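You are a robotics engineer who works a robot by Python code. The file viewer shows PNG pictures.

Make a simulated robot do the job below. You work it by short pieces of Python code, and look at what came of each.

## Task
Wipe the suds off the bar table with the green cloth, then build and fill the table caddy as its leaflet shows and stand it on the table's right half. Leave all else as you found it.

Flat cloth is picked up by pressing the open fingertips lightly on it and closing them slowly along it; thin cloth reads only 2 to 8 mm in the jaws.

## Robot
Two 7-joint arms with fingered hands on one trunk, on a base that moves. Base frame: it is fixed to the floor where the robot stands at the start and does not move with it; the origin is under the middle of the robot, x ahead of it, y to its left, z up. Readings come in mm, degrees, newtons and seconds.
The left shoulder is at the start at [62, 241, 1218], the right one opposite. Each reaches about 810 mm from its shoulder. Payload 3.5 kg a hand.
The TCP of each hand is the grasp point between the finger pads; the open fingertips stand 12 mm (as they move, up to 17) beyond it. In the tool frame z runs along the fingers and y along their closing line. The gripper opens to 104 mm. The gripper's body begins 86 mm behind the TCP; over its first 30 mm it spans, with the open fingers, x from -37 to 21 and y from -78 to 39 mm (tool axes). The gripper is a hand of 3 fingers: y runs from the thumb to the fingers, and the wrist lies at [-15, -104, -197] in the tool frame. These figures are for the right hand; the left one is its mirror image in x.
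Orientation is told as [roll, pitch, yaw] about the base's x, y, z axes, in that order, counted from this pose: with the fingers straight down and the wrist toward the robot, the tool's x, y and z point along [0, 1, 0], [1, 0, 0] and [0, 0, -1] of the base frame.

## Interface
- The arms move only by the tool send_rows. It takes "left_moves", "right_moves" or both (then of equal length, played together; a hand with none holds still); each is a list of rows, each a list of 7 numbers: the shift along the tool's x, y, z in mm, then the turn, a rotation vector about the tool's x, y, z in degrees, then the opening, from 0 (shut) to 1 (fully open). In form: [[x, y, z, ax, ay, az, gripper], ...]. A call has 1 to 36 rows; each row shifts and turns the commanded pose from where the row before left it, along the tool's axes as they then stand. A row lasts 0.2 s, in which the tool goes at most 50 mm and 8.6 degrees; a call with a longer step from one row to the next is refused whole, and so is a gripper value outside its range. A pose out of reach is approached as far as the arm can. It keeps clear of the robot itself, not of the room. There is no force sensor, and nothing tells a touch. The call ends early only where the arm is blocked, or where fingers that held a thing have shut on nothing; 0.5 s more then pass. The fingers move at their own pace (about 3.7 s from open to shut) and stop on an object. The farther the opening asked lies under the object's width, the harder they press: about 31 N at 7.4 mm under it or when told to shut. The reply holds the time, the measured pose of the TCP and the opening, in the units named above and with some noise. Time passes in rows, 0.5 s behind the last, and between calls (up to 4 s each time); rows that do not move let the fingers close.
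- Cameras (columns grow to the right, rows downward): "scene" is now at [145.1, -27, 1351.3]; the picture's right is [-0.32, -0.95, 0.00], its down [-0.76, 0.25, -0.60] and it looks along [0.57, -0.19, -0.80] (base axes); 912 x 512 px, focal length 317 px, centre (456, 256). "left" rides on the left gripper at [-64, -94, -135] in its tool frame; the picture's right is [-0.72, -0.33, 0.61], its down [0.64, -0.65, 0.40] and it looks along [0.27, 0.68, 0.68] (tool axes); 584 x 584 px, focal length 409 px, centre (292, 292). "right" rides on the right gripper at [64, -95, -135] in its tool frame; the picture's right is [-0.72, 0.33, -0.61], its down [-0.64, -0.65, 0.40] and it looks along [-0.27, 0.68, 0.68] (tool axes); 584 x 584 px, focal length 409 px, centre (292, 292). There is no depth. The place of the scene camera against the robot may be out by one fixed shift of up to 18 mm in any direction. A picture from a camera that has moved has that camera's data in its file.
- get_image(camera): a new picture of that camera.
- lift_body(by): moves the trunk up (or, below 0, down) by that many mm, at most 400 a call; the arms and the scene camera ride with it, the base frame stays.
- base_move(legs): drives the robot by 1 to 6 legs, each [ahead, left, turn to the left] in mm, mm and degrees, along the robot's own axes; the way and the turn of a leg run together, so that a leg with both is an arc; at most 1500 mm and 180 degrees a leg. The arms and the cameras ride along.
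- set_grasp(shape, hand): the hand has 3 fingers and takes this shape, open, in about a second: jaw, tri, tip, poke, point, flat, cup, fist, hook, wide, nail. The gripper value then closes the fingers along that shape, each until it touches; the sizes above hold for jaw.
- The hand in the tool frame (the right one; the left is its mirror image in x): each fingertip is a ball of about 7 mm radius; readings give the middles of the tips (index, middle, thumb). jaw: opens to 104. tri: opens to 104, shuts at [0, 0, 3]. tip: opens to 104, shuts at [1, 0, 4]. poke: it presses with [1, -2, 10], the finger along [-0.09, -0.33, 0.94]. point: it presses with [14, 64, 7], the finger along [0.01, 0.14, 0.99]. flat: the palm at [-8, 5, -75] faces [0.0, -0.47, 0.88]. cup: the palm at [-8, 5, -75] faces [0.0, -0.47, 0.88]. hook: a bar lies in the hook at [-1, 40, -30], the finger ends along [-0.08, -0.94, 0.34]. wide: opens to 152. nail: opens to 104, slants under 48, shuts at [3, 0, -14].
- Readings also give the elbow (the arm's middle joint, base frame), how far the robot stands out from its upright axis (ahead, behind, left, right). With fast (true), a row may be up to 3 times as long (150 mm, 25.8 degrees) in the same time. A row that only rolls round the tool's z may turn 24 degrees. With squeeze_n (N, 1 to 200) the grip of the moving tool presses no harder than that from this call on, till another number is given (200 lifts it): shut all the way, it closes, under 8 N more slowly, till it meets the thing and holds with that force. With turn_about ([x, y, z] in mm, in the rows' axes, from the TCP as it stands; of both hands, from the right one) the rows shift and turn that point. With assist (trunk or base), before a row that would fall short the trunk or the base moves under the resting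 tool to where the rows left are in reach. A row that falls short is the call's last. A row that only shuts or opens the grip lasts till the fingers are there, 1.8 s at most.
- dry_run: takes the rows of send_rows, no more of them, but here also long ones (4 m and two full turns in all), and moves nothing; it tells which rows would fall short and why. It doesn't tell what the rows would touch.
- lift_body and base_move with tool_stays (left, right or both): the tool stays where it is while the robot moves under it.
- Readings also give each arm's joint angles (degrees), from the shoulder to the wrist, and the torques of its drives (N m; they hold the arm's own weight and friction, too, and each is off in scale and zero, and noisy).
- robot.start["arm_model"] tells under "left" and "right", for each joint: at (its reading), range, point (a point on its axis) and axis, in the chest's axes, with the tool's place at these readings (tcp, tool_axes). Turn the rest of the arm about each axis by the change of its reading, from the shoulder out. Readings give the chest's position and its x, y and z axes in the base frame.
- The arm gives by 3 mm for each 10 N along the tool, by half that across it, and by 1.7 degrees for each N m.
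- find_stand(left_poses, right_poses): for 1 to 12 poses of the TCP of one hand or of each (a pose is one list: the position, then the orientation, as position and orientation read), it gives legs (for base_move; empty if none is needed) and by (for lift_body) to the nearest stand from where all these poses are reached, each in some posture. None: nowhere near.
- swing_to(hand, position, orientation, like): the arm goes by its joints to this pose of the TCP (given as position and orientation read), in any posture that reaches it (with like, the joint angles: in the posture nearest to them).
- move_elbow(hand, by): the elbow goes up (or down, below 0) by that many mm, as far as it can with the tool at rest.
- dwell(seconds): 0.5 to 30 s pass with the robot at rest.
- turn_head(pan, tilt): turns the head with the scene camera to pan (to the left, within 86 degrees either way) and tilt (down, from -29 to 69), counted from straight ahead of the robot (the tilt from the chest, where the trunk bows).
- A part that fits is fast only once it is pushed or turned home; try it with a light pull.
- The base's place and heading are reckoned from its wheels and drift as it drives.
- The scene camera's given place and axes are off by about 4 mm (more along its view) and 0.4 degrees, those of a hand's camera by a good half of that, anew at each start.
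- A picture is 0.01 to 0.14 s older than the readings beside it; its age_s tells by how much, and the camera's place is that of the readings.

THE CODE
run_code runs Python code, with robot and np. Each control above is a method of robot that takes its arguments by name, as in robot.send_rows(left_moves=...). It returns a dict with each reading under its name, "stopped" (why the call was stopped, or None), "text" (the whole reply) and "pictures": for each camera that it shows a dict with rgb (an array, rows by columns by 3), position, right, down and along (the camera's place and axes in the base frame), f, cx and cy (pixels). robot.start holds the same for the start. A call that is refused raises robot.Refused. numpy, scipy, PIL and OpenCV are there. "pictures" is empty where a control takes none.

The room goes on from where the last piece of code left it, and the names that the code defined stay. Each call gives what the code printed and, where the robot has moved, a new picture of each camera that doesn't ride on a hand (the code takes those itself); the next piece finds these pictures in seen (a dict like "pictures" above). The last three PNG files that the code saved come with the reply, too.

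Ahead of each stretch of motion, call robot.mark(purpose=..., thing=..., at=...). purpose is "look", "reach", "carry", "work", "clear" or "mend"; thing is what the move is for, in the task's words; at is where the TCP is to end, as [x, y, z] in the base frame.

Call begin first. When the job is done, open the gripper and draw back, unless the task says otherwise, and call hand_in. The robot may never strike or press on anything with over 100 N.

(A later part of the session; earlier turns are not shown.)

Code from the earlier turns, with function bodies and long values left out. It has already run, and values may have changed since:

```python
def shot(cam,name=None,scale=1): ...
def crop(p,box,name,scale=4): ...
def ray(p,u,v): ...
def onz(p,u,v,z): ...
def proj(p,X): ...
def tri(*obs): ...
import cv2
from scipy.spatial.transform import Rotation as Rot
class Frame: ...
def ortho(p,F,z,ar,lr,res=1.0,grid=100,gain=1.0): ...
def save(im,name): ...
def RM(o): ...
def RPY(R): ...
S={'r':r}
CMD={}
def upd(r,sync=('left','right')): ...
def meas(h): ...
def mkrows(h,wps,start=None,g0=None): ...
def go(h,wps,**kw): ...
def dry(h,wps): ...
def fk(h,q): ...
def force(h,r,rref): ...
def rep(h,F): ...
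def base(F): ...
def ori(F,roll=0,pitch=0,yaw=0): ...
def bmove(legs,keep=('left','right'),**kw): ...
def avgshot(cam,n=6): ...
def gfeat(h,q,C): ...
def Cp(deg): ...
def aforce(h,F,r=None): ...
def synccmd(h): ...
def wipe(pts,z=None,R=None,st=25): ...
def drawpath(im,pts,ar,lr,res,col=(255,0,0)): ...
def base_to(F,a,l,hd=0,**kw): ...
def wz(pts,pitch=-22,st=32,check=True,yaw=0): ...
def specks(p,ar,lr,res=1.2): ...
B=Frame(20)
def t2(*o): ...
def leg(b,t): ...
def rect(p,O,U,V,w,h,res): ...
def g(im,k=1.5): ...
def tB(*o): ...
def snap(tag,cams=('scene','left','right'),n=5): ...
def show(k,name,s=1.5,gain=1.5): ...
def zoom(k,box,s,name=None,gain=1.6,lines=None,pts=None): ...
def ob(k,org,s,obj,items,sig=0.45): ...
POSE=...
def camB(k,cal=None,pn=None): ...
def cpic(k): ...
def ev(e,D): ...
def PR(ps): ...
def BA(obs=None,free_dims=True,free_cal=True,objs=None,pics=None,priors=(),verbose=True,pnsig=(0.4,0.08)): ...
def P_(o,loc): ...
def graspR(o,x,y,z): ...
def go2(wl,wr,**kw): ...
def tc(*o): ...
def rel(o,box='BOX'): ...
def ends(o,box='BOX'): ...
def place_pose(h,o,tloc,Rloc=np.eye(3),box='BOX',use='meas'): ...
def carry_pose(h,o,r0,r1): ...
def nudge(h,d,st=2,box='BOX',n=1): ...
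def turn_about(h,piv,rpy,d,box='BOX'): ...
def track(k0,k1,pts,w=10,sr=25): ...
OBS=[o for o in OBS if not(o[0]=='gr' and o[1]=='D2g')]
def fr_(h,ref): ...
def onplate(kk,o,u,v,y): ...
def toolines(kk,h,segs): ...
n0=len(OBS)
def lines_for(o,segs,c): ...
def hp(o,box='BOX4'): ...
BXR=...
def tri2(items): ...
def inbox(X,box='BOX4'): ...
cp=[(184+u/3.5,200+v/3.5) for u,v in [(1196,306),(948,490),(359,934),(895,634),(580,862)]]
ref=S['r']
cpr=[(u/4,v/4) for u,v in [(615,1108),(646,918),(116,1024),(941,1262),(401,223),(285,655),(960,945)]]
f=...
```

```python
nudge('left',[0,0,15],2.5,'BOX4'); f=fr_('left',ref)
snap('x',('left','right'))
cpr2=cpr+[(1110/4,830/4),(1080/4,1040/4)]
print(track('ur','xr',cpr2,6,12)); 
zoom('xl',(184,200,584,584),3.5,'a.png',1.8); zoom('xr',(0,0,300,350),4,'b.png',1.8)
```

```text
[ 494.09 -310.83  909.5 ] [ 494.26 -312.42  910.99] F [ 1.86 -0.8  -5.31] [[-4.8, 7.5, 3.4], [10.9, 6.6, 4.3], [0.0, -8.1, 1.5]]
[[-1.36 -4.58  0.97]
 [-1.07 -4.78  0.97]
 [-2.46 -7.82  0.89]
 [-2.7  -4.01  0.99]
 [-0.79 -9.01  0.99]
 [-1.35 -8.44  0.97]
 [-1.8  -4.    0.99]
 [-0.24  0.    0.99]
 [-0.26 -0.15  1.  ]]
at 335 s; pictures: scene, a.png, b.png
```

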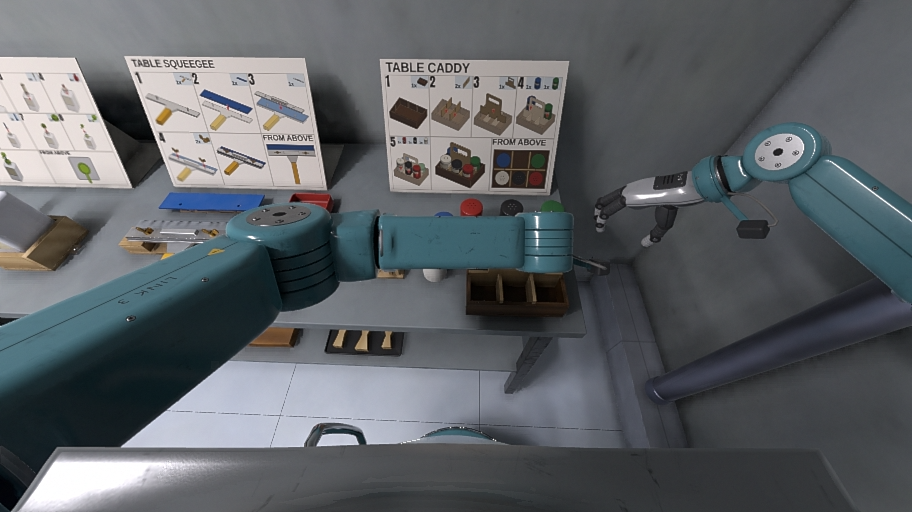

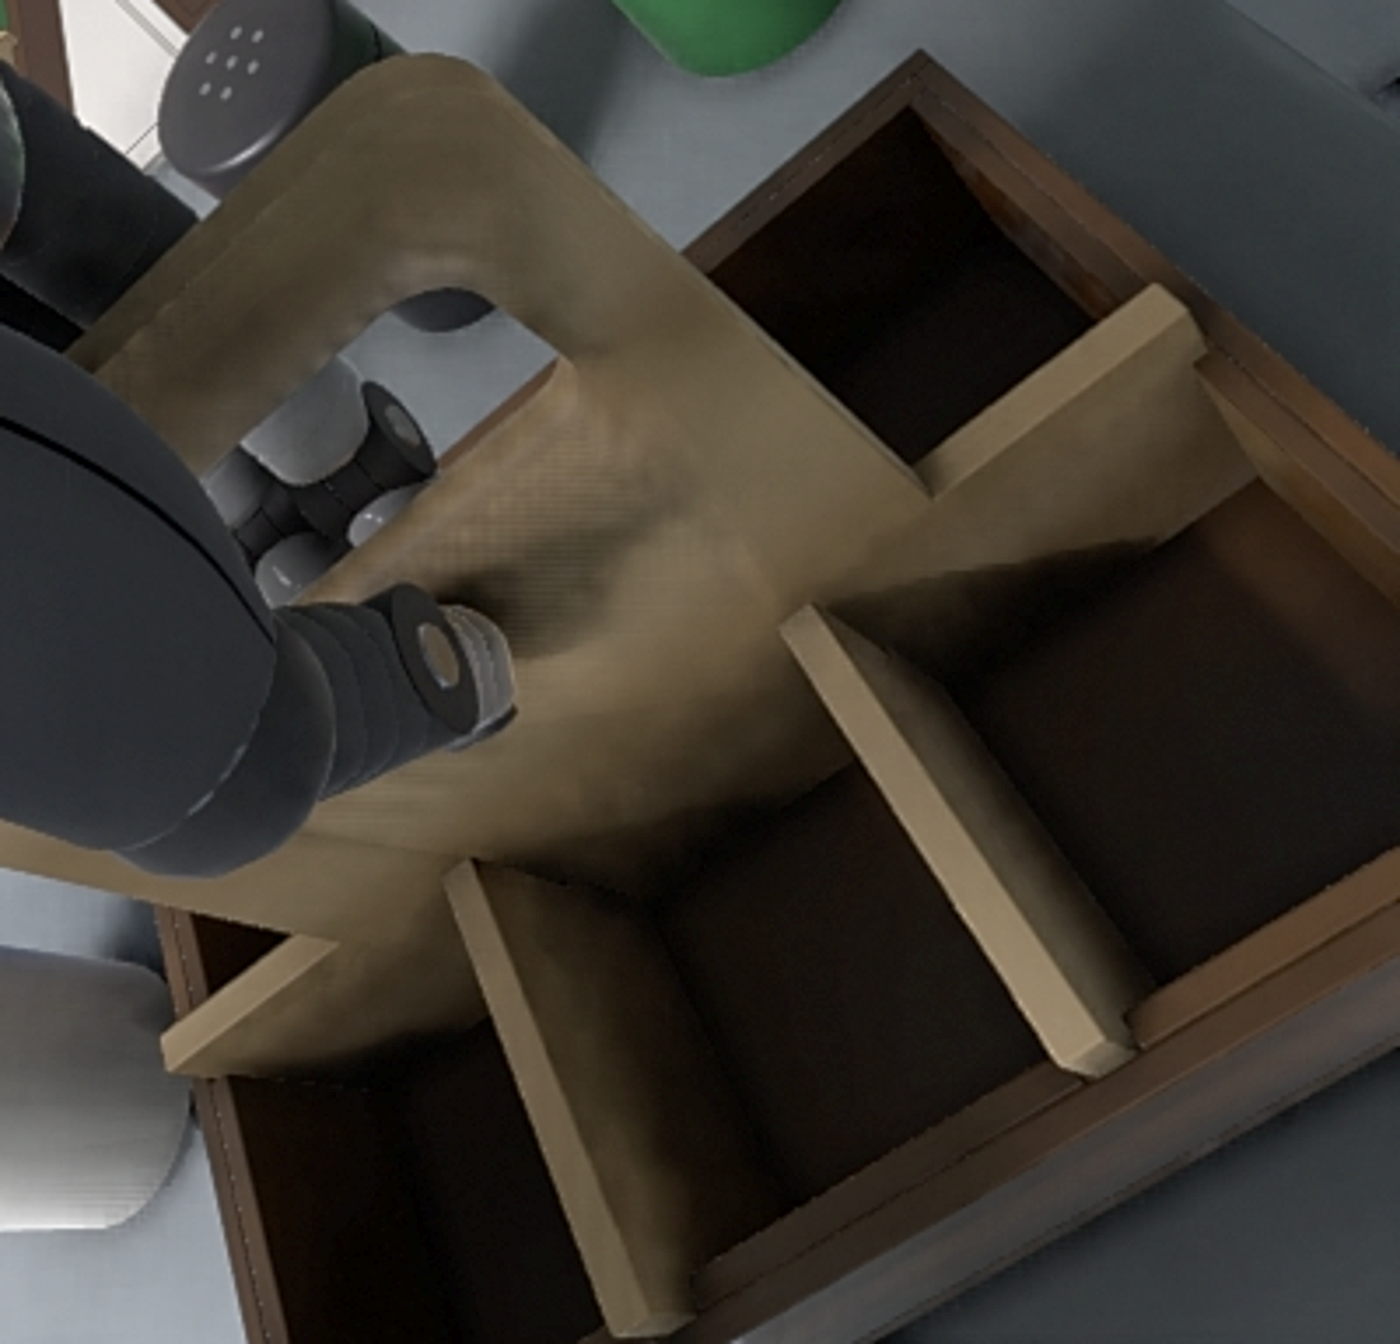

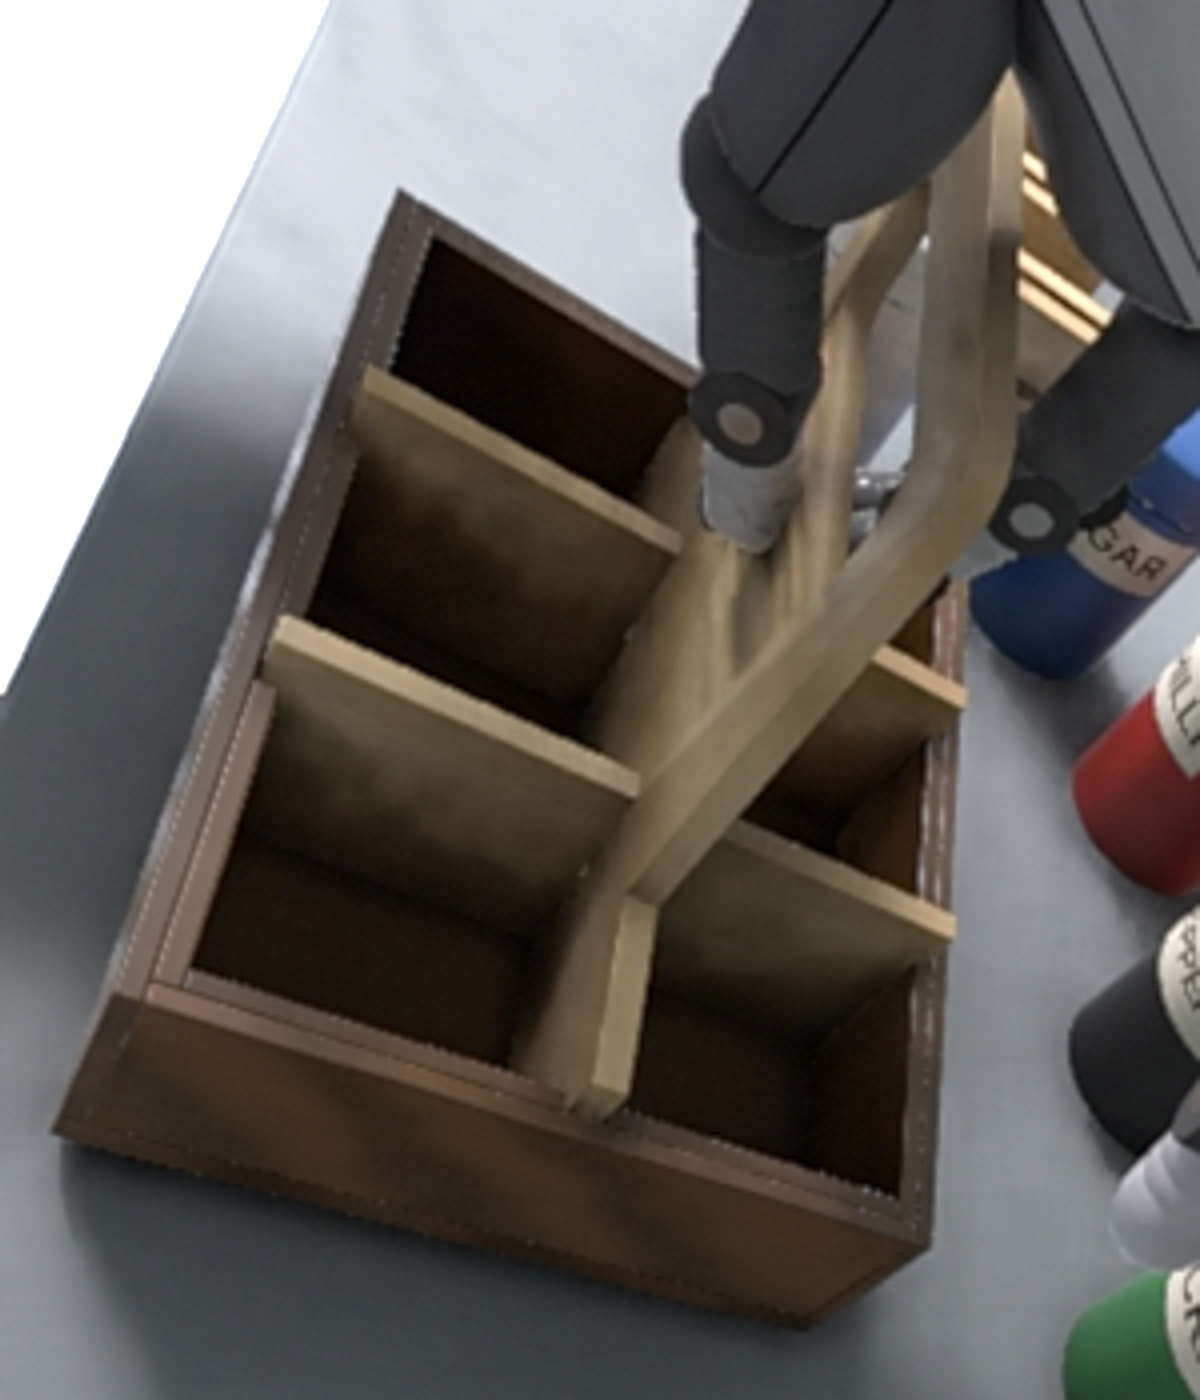

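```python
nudge('left',[0,0,-6],2,'BOX4'); f=fr_('left',ref)
def cyl_outline(c,ctr,r,z0,z1,ax=(0,0,1),n=90,rb=2.5):
    ax=np.array(ax,float); ax/=np.linalg.norm(ax); e1=np.cross(ax,[0,1,0]); e1/=np.linalg.norm(e1); e2=np.cross(ax,e1)
    th=np.linspace(0,2*np.pi,n,endpoint=False); ring=np.outer(np.cos(th),e1)+np.outer(np.sin(th),e2)
    o=np.array([ctr[0],ctr[1],z0]); h=z1-z0
    P=np.vstack([o+r*ring,o+r*ring+ax*(h-rb),o+(r-rb*0.3)*ring+ax*(h-rb*0.3),o+(r-rb)*ring+ax*h])
    uv=proj(c,P); return cv2.convexHull(uv.astype(np.float32)).reshape(-1,2)
JAR={'white':[529,-143.5,24.5,801,885],'red':[651,-225,24.5,801,885],'black':[647,-315,24.5,801,885],'blue':[612,-163,24.5,801,885],'green':[640,-404,24.5,801,885]}
def jar_overlay(key,box,s,name,jars=None,gain=1.6):
    c=cpic(key); im=zoom(key,box,s,None,gain)
    for n_,j in (jars or JAR).items():
        h=cyl_outline(c,j[:2],j[2],j[3],j[4],ax=(j[5],j[6],1) if len(j)>5 else (0,0,1)); cv2.polylines(im,[(((h-box[:2])*s-0.5)*16).astype(np.int32)],True,(255,255,0),1,cv2.LINE_AA,4)
    save(im,name)
jar_overlay('pr',(200,50,400,400),4,'a.png'); jar_overlay('pl',(150,130,480,584),3,'b.png'); jar_overlay('us',(400,170,620,330),6,'c.png')
```

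```text
[ 493.96 -312.06  907.3 ] [ 494.28 -312.42  904.99] F [ 1.54  0.61 -0.06] [[-4.8, 7.5, 3.4], [10.9, 6.6, 4.3], [0.0, -8.1, 1.5]]
at 336 s; pictures: scene, a.png, b.png, c.png
```

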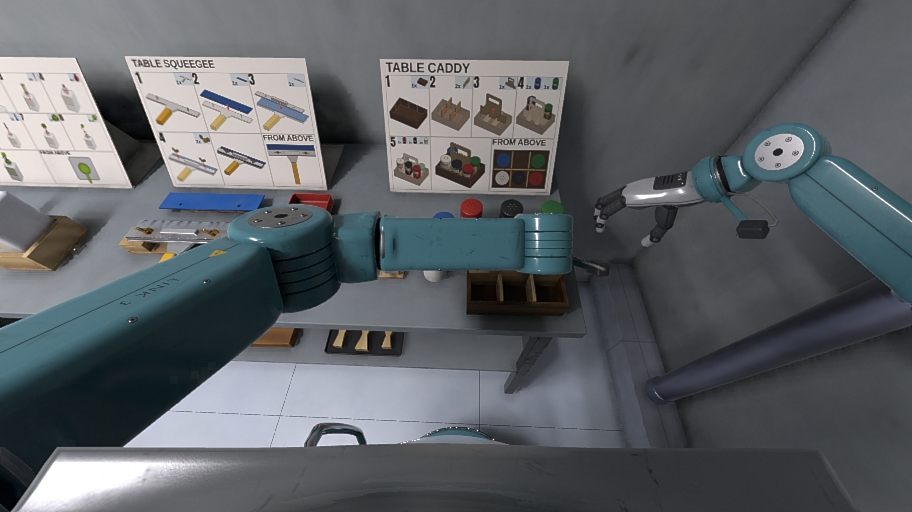

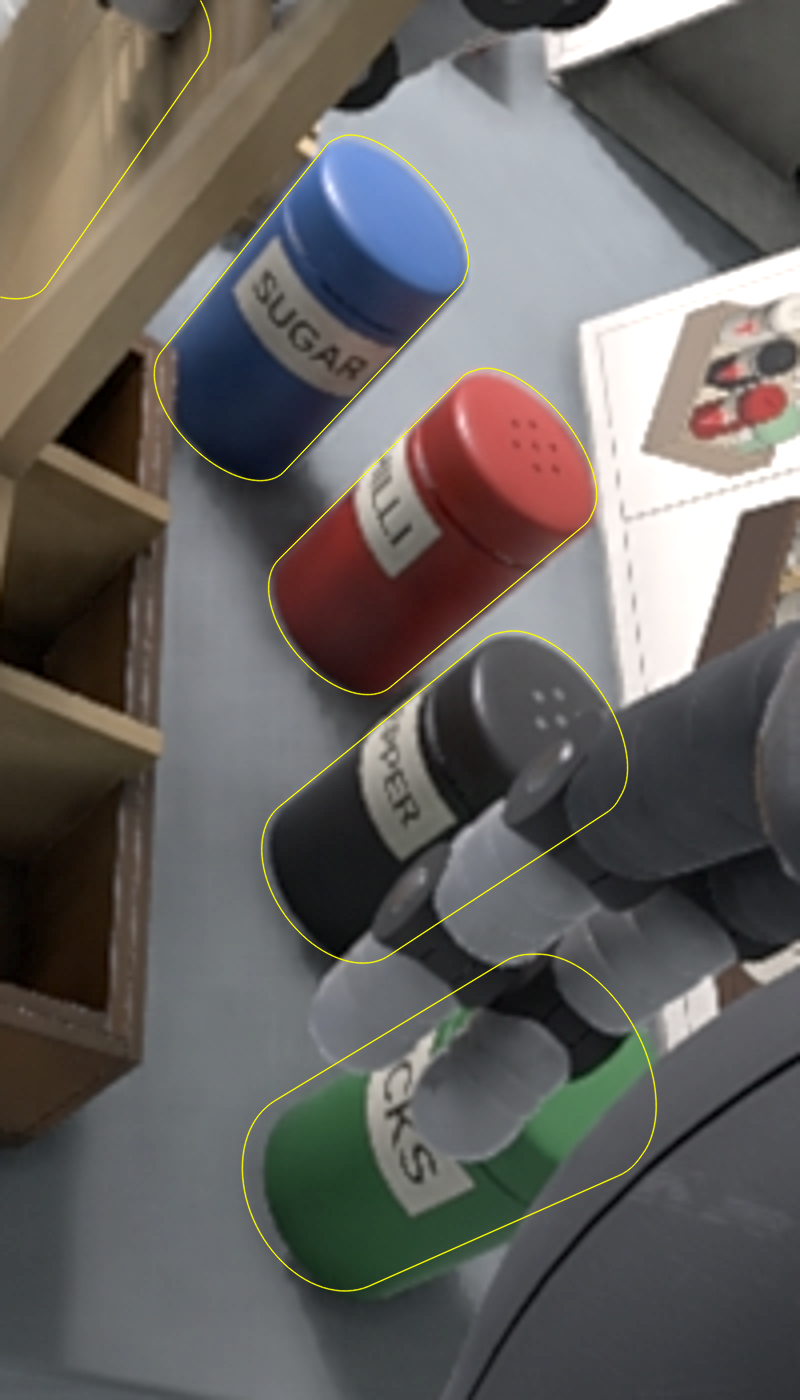

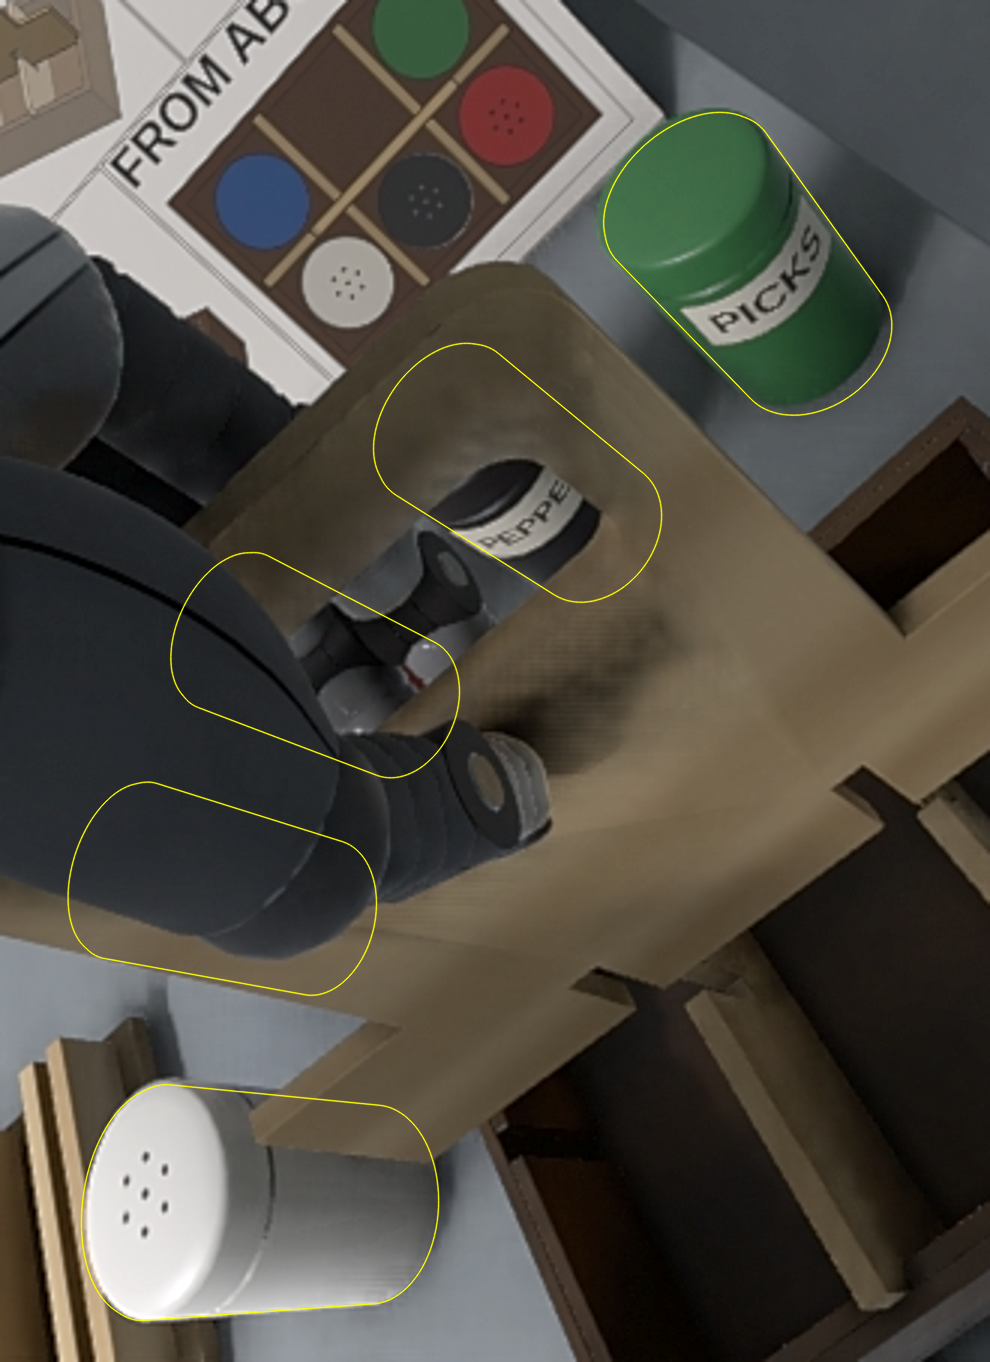

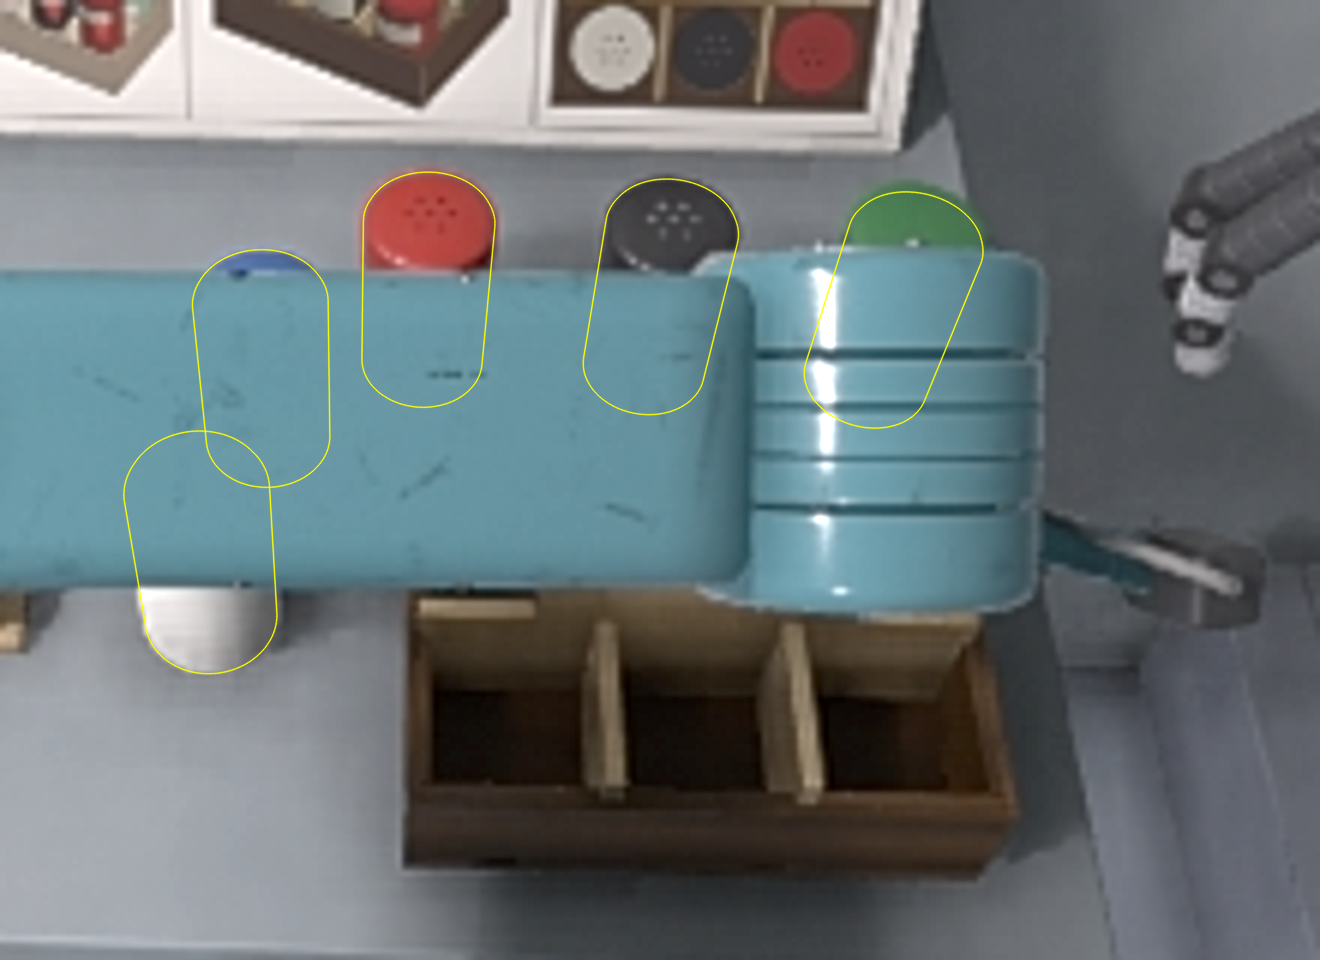

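```python
JAR['green'][:2]=[644.5,-405]
r=S['r']; print([k for k in r]); 
for h in('left','right'): print(h,'elbow',B.l(r[h+'_elbow']),B.l(r[h+'_position']),r[h+'_joint angles'])
print({k:r[k] for k in r if 'stand' in k or 'chest' in k or 'out' in k})
c=cpic('ps')
for uv in [(1050,625),(1035,625),(1000,640),(1085,660),(945,470)]:
    print(uv,[onz(c,uv[0]/1.6,uv[1]/1.6,z) for z in (0,100)])
for h in('left','right'): print([j['range'] for j in robot.start['arm_model'][h]['joints']] if 'joints' in robot.start['arm_model'][h] else robot.start['arm_model'][h])
```

```text
['stopped', 'text', 'clock', 'left_position', 'left_orientation', 'left_finger_gap', 'left_shape', 'left_fingertips', 'left_joint angles', 'left_joint torques', 'left_elbow', 'right_position', 'right_orientation', 'right_finger_gap', 'right_shape', 'right_fingertips', 'right_joint angles', 'right_joint torques', 'right_elbow', "left joints allow a turn about the tool's z of", 'trunk travel left (down, up)', 'robot x, y, heading', 'stands out', 'chest position', 'chest axes', 'head pan, tilt', 'pictures']
left elbow [ 346.36  -17.62 1134.6 ] [ 493.96 -312.06  907.3 ] [65.2, -8.8, -92.1, 77.0, 23.6, -84.5, 88.5]
right elbow [ 213.42 -673.51 1145.5 ] [ 517.38 -489.79  957.5 ] [39.0, 57.3, -36.5, 93.7, 88.8, -66.4, -44.4]
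{"left joints allow a turn about the tool's z of": [120.0, -30.0], 'stands out': [520.0, 240.0, 301.0, 559.0], 'chest position': [132.3, -149.5, 1281.1], 'chest axes': [[0.9361, 0.3437, -0.0752], [-0.3447, 0.9387, -0.0001], [0.0705, 0.0261, 0.9972]]}
(1050, 625) [array([  439.78, -1017.84,     0.  ]), array([ 420.08, -959.23,  100.  ])]
(1035, 625) [array([ 439.81, -979.02,    0.  ]), array([ 420.11, -923.16,  100.  ])]
(1000, 640) [array([ 403.89, -877.64,    0.  ]), array([ 386.75, -828.99,  100.  ])]
(1085, 660) [array([  357.52, -1076.16,     0.  ]), array([  343.67, -1013.41,   100.  ])]
(945, 470) [array([ 890.03, -852.89,    0.  ]), array([ 838.33, -806.  ,  100.  ])]
{'at': [20.34, -3.15, -31.46, 134.36, -15.96, -114.73, 21.59], 'range': [[-66.0, 170.0], [-23.0, 147.0], [-147.0, 147.0], [2.0, 144.0], [-164.0, 164.0], [-115.0, 115.0], [-172.0, 172.0]], 'point': [[20.0, 173.5, 0.0], [20.0, 240.5, 0.0], [51.4, 235.5, -84.7], [147.4, 209.0, -273.1], [199.1, 167.6, -206.9], [260.0, 104.3, -39.2], [298.0, 104.3, -79.0]], 'axis': [[0.0, -1.0, 0.0], [0.9376, 0.0, 0.3476], [-0.3471, 0.0549, 0.9362], [-0.5057, -0.8517, -0.1375], [-0.3221, 0.3342, -0.8857], [-0.2662, -0.9298, -0.2541], [-0.6905, 0.0, 0.7234]], 'slides': [False, False, False, False, False, False, False], 'tcp': [386.7, 89.2, -223.0], 'tool_axes': [[0.0, 1.0, 0.0], [0.9932, 0.0, 0.1161], [0.1161, 0.0, -0.9932]]}
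{'at': [5.46, 57.14, 6.44, 133.97, 46.75, -84.67, 32.78], 'range': [[-66.0, 170.0], [-23.0, 147.0], [-147.0, 147.0], [2.0, 144.0], [-164.0, 164.0], [-115.0, 115.0], [-172.0, 172.0]], 'point': [[20.0, -173.5, 0.0], [20.0, -240.5, 0.0], [24.7, -316.5, -48.9], [63.7, -495.6, -157.5], [144.0, -466.2, -119.4], [270.8, -364.0, -22.8], [308.7, -364.0, -62.5]], 'axis': [[0.0, -1.0, 0.0], [-0.9955, 0.0, -0.0951], [0.0516, -0.84, -0.5401], [-0.1911, -0.5391, 0.8203], [0.6696, 0.5394, 0.5105], [0.3918, -0.8405, 0.3742], [0.6904, -0.0002, -0.7234]], 'slides': [False, False, False, False, False, False, False], 'tcp': [397.4, -349.0, -206.6], 'tool_axes': [[-0.0002, 1.0, -0.0004], [0.9932, 0.0002, 0.116], [0.116, -0.0004, -0.9932]]}
at 336 s; pictures: none, as the robot has not moved
```

```python
print(S['r']['right_fingertips'],S['r']['right_finger_gap'])
def Rj(psi,lean): return ori(B,0,0,psi)@Rot.from_euler('y',-lean,degrees=True).as_matrix()
def jpos(h,xy,z,R):
    sx=2 if h=='left' else -2
    return B.w(np.array([xy[0],xy[1],z],float))-R@np.array([sx,0,0.])
def cell(x,y,box='BOX4'): return P_(box,[x,y,0])[:2]
Rb0=Rj(-3,8); Rb1=Rj(-68,8)
pb=jpos('left',JAR['blue'],872,Rb0); pc=jpos('left',cell(31.2,62),881,Rb1)
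p0=CMD['left'][0]
up=lambda p,d: np.array(p)+[0,0,d]
w1=[(up(p0,3),None,0.25,3,4),(up(p0,92),None,0.55,20),(up(pb,75),Rb0,0.68,30),(up(pb,40),None,None,15)]
w2=[(pb,None,None,40),(up(pb,85),None,None,45),(up(pc,76),Rb1,None,40),(pc,None,None,40)]
print(dry('left',w1+w2)[:900])
```

```text
[[6.7, 39.6, 4.0], [-10.6, 39.4, 3.9], [-0.8, -40.9, 2.4]] 63.9
every row is in reach
left fingertips at the last pose, as now bent (base frame): [[580.0, -65.0, 879.0], [592.0, -54.0, 876.0], [574.0, -50.0, 879.0]]
at 336 s; pictures: scene
```

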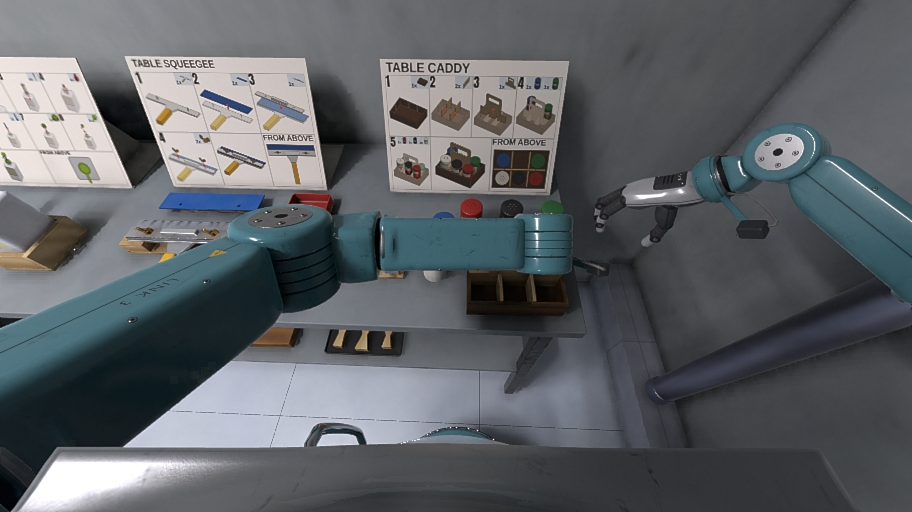

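```python
robot.mark(purpose='clear',thing='caddy handle plate',at=[float(x) for x in up(p0,95)])
go('left',[(None,None,0.25,3,1),(up(p0,95),None,0.55,20)],squeeze_n=12)
robot.mark(purpose='reach',thing='blue sugar jar',at=[float(x) for x in pb])
go('left',[(up(pb,95),Rb0,0.68,32),(up(pb,45),None,None,18)]); rep('left',B)
snap('y'); jar_overlay('yl',(0,0,584,584),2.2,'a.png'); zoom('yr',(0,0,300,350),4,'b.png',1.8); zoom('ys',(400,170,620,330),6,'c.png',1.6)
```

```text
left pos [ 609.3 -165.9  916.8] cmd [ 611.9  -164.98  917.28] rpy [-7.9  0.1 -3.1] gap 68.9 q [68.4, 17.0, -84.5, 80.2, 33.9, -61.3, 72.9] tq [13.45, -0.53, 7.35, 2.26, -0.53, 0.26, 0.0] tips [[-6.7, 41.5, 4.9], [10.4, 43.9, 2.9], [0.2, -43.2, 3.2]]
at 341 s; pictures: scene, a.png, b.png, c.png
```

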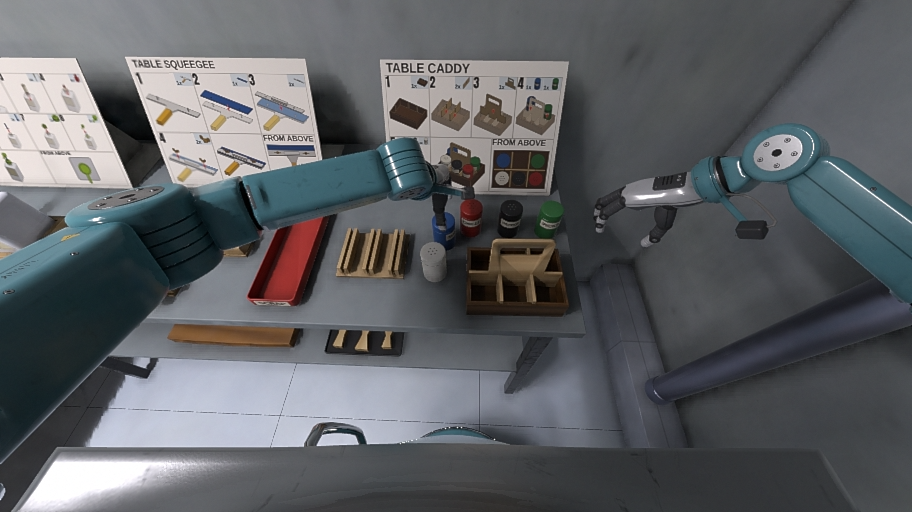

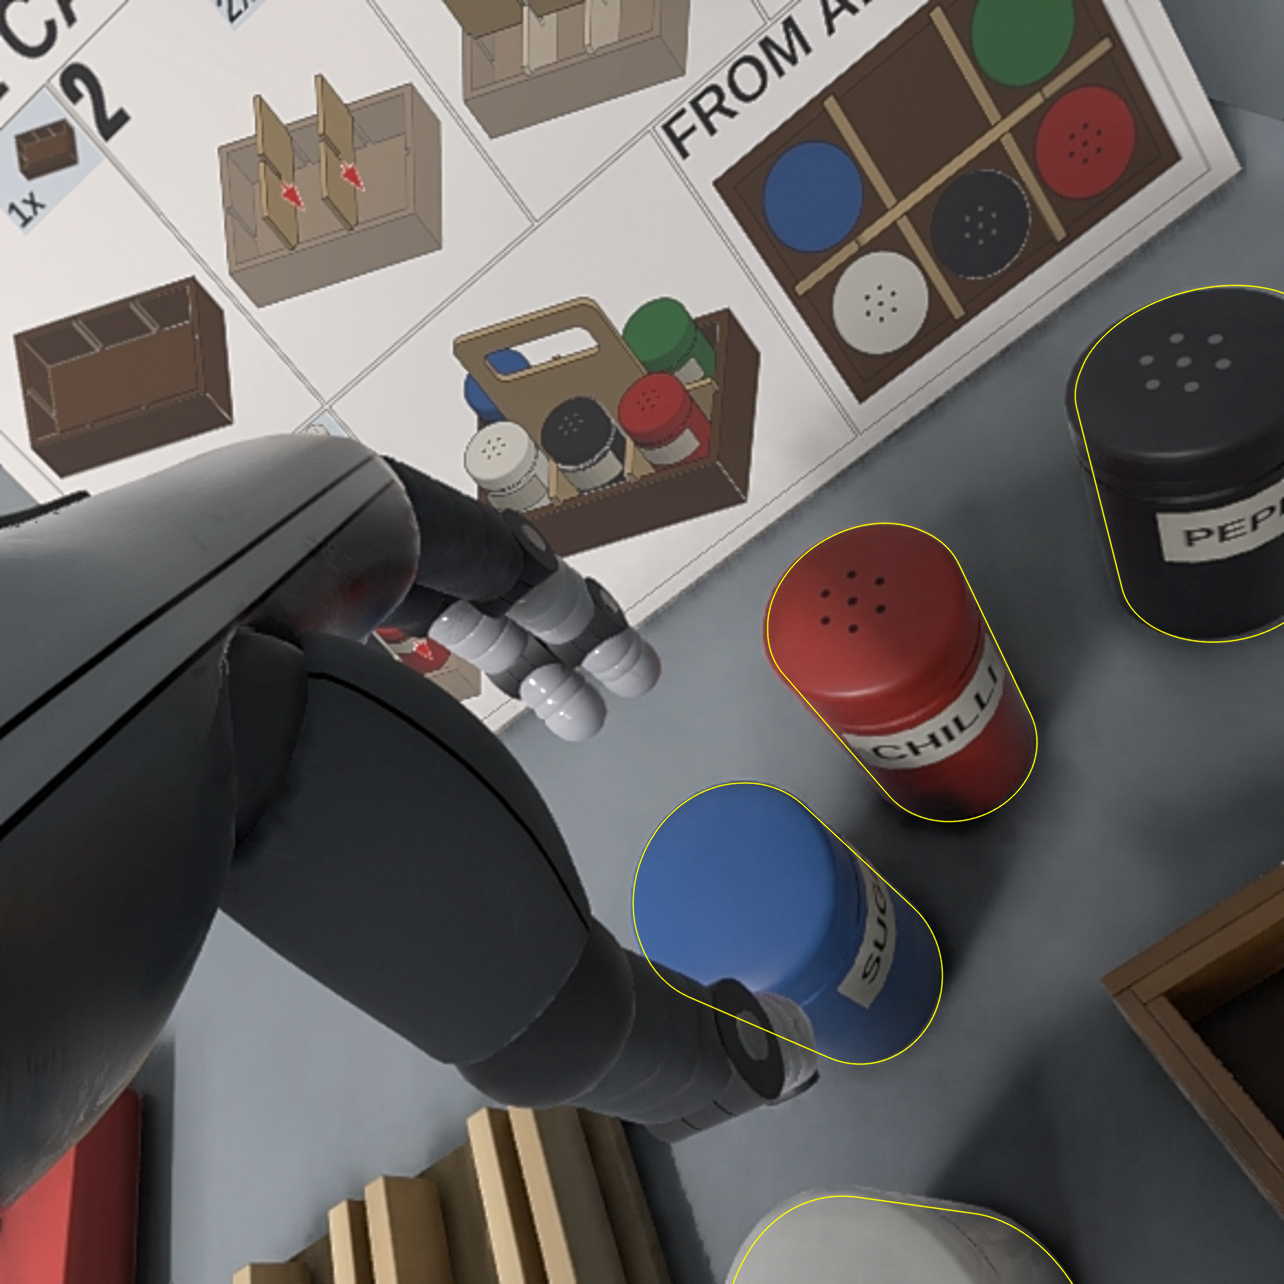

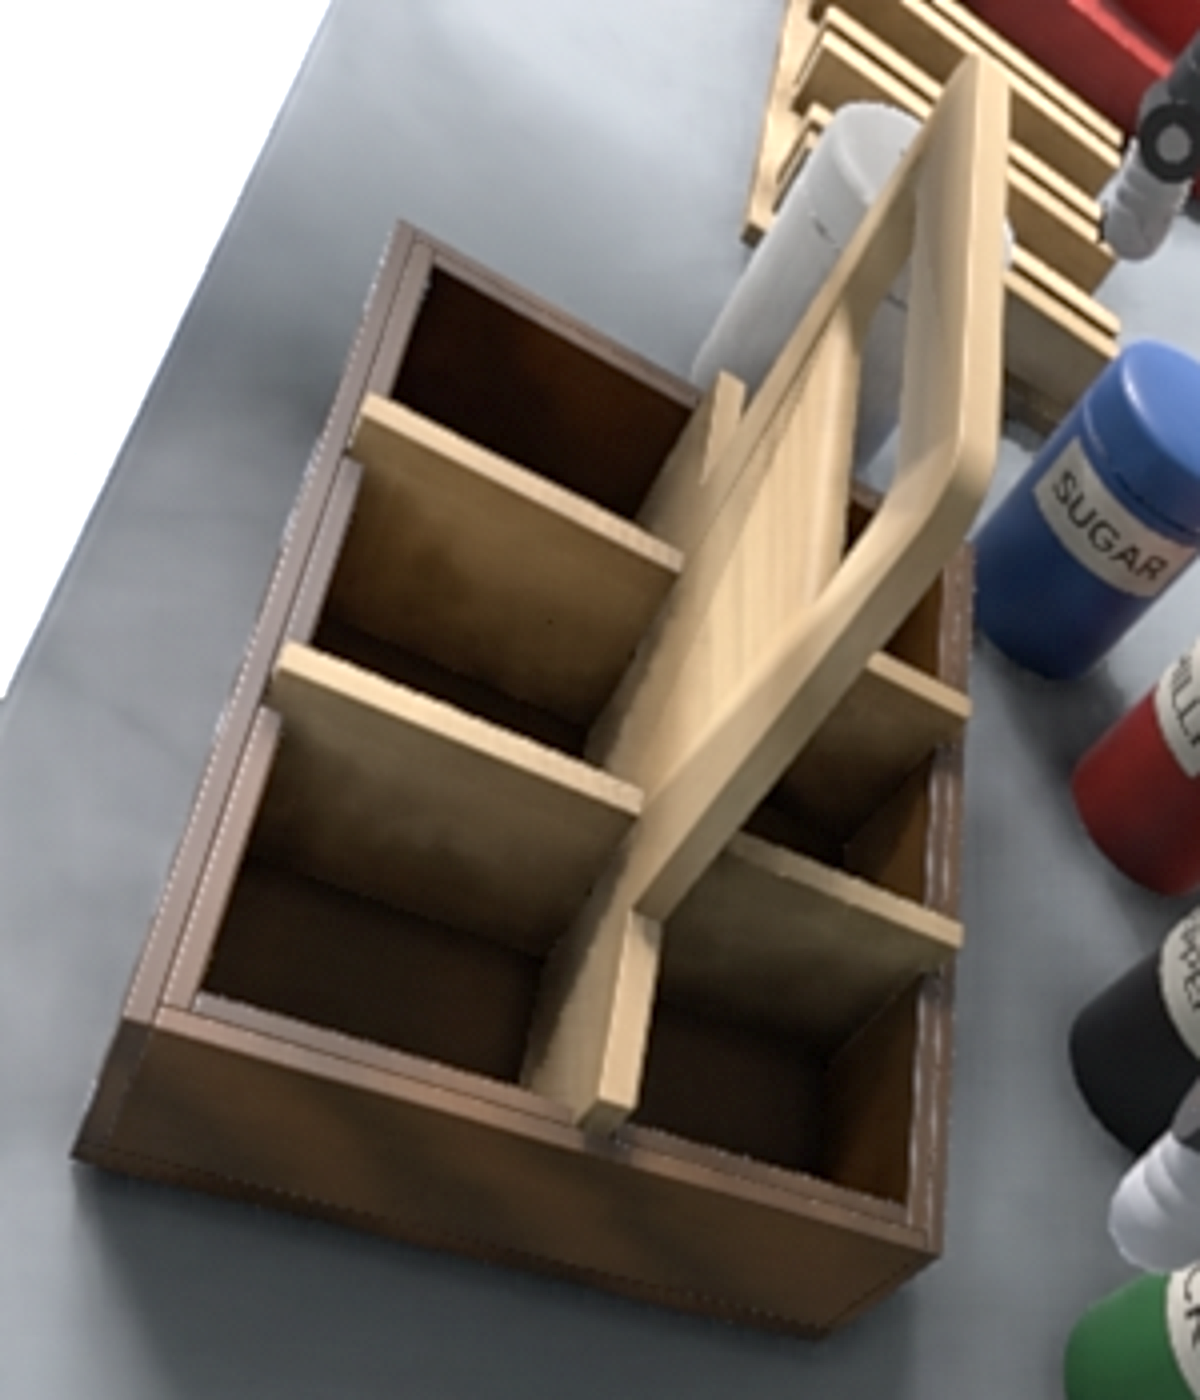

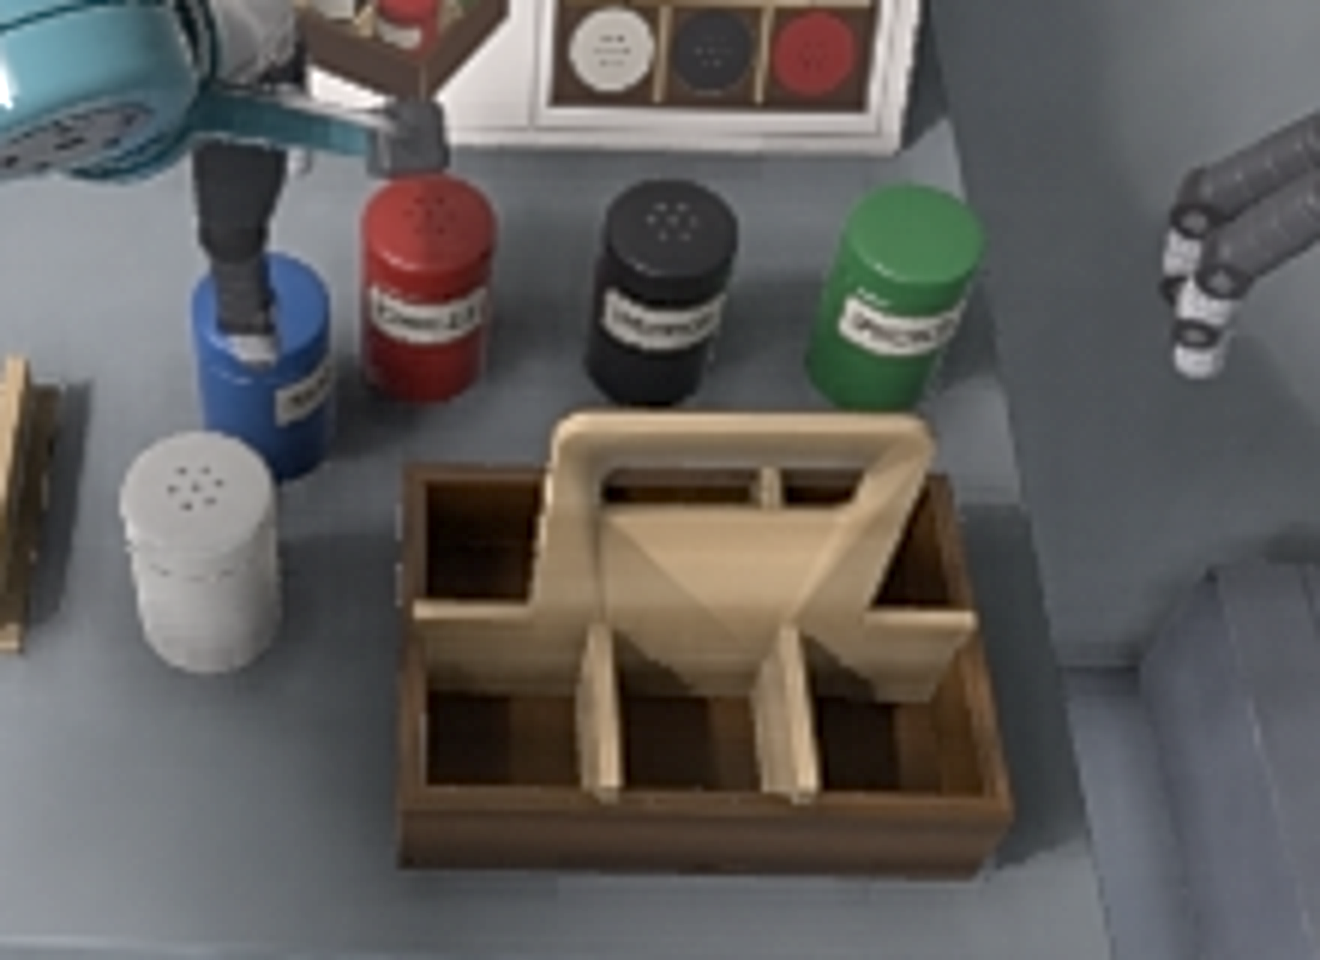

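```python
n2=len(OBS); POSE['BOX5']=np.array(POSE['BOX4']).copy()
ob('yr',(0,0),4,'BOX5',[('-W,L,0',400,217),('-W+t,L-t,0',434,264),('-W,-L,0',119,1015),('W,-L,0',941,1255),('-W,-L,-H',69,1155),('W,-L,-H',821,1340),('W,L,0',976,545),('W-t,-L+t,0',907,1205),('-W+t,-L+t,0',202,992)])
ob('yl',(0,0),2.2,'BOX5',[('W,L,0',1102,978),('W-t,L-t,0',1157,996)])
BA(obs=OBS[n2:],free_dims=False,free_cal=False); print(POSE['BOX4'])
JAR['black'][:2]=[647,-314]
go('left',[(pb,None,None,15),(None,None,0,3,1),(None,None,0,3,2)],squeeze_n=12); rep('left',B)
ref=S['r']
snap('z'); jar_overlay('zl',(150,150,584,584),3,'a.png'); zoom('zr',(150,0,400,250),4,'b.png',1.6)
```

```text
rms px 0.6814241638115786
P BOX5 [ 494.69 -309.68  848.47    0.03   -0.07   -1.29] +- [0.42 0.41 0.64 0.08 0.1  0.1 ]
N yl [ 0.03  0.05 -0.11 -0.02  0.01 -0.01] +- [0.36 0.37 0.39 0.08 0.08 0.08]
N yr [ 0.07  0.04  0.1  -0.04 -0.01  0.02] +- [0.37 0.37 0.38 0.07 0.06 0.08]
  out ('yl', 'BOX5', 'W,L,0') [-1.6   1.01]
  out ('yl', 'BOX5', 'W-t,L-t,0') [ 1.5  -0.85]
[ 494.62 -311.51  849.75   -0.02   -0.19   -1.49]
left pos [ 613.07 -164.61  871.8 ] cmd [ 611.9  -164.98  872.28] rpy [-7.9  0.1 -3.1] gap 43.3 q [65.2, 14.9, -87.1, 73.4, 31.0, -55.0, 73.9] tq [13.66, -0.75, 6.79, 1.59, -0.34, 0.17, -0.07] tips [[-6.3, 27.8, 4.4], [11.0, 29.8, 3.7], [0.5, -30.0, 2.8]]
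at 344 s; pictures: scene, a.png, b.png
```

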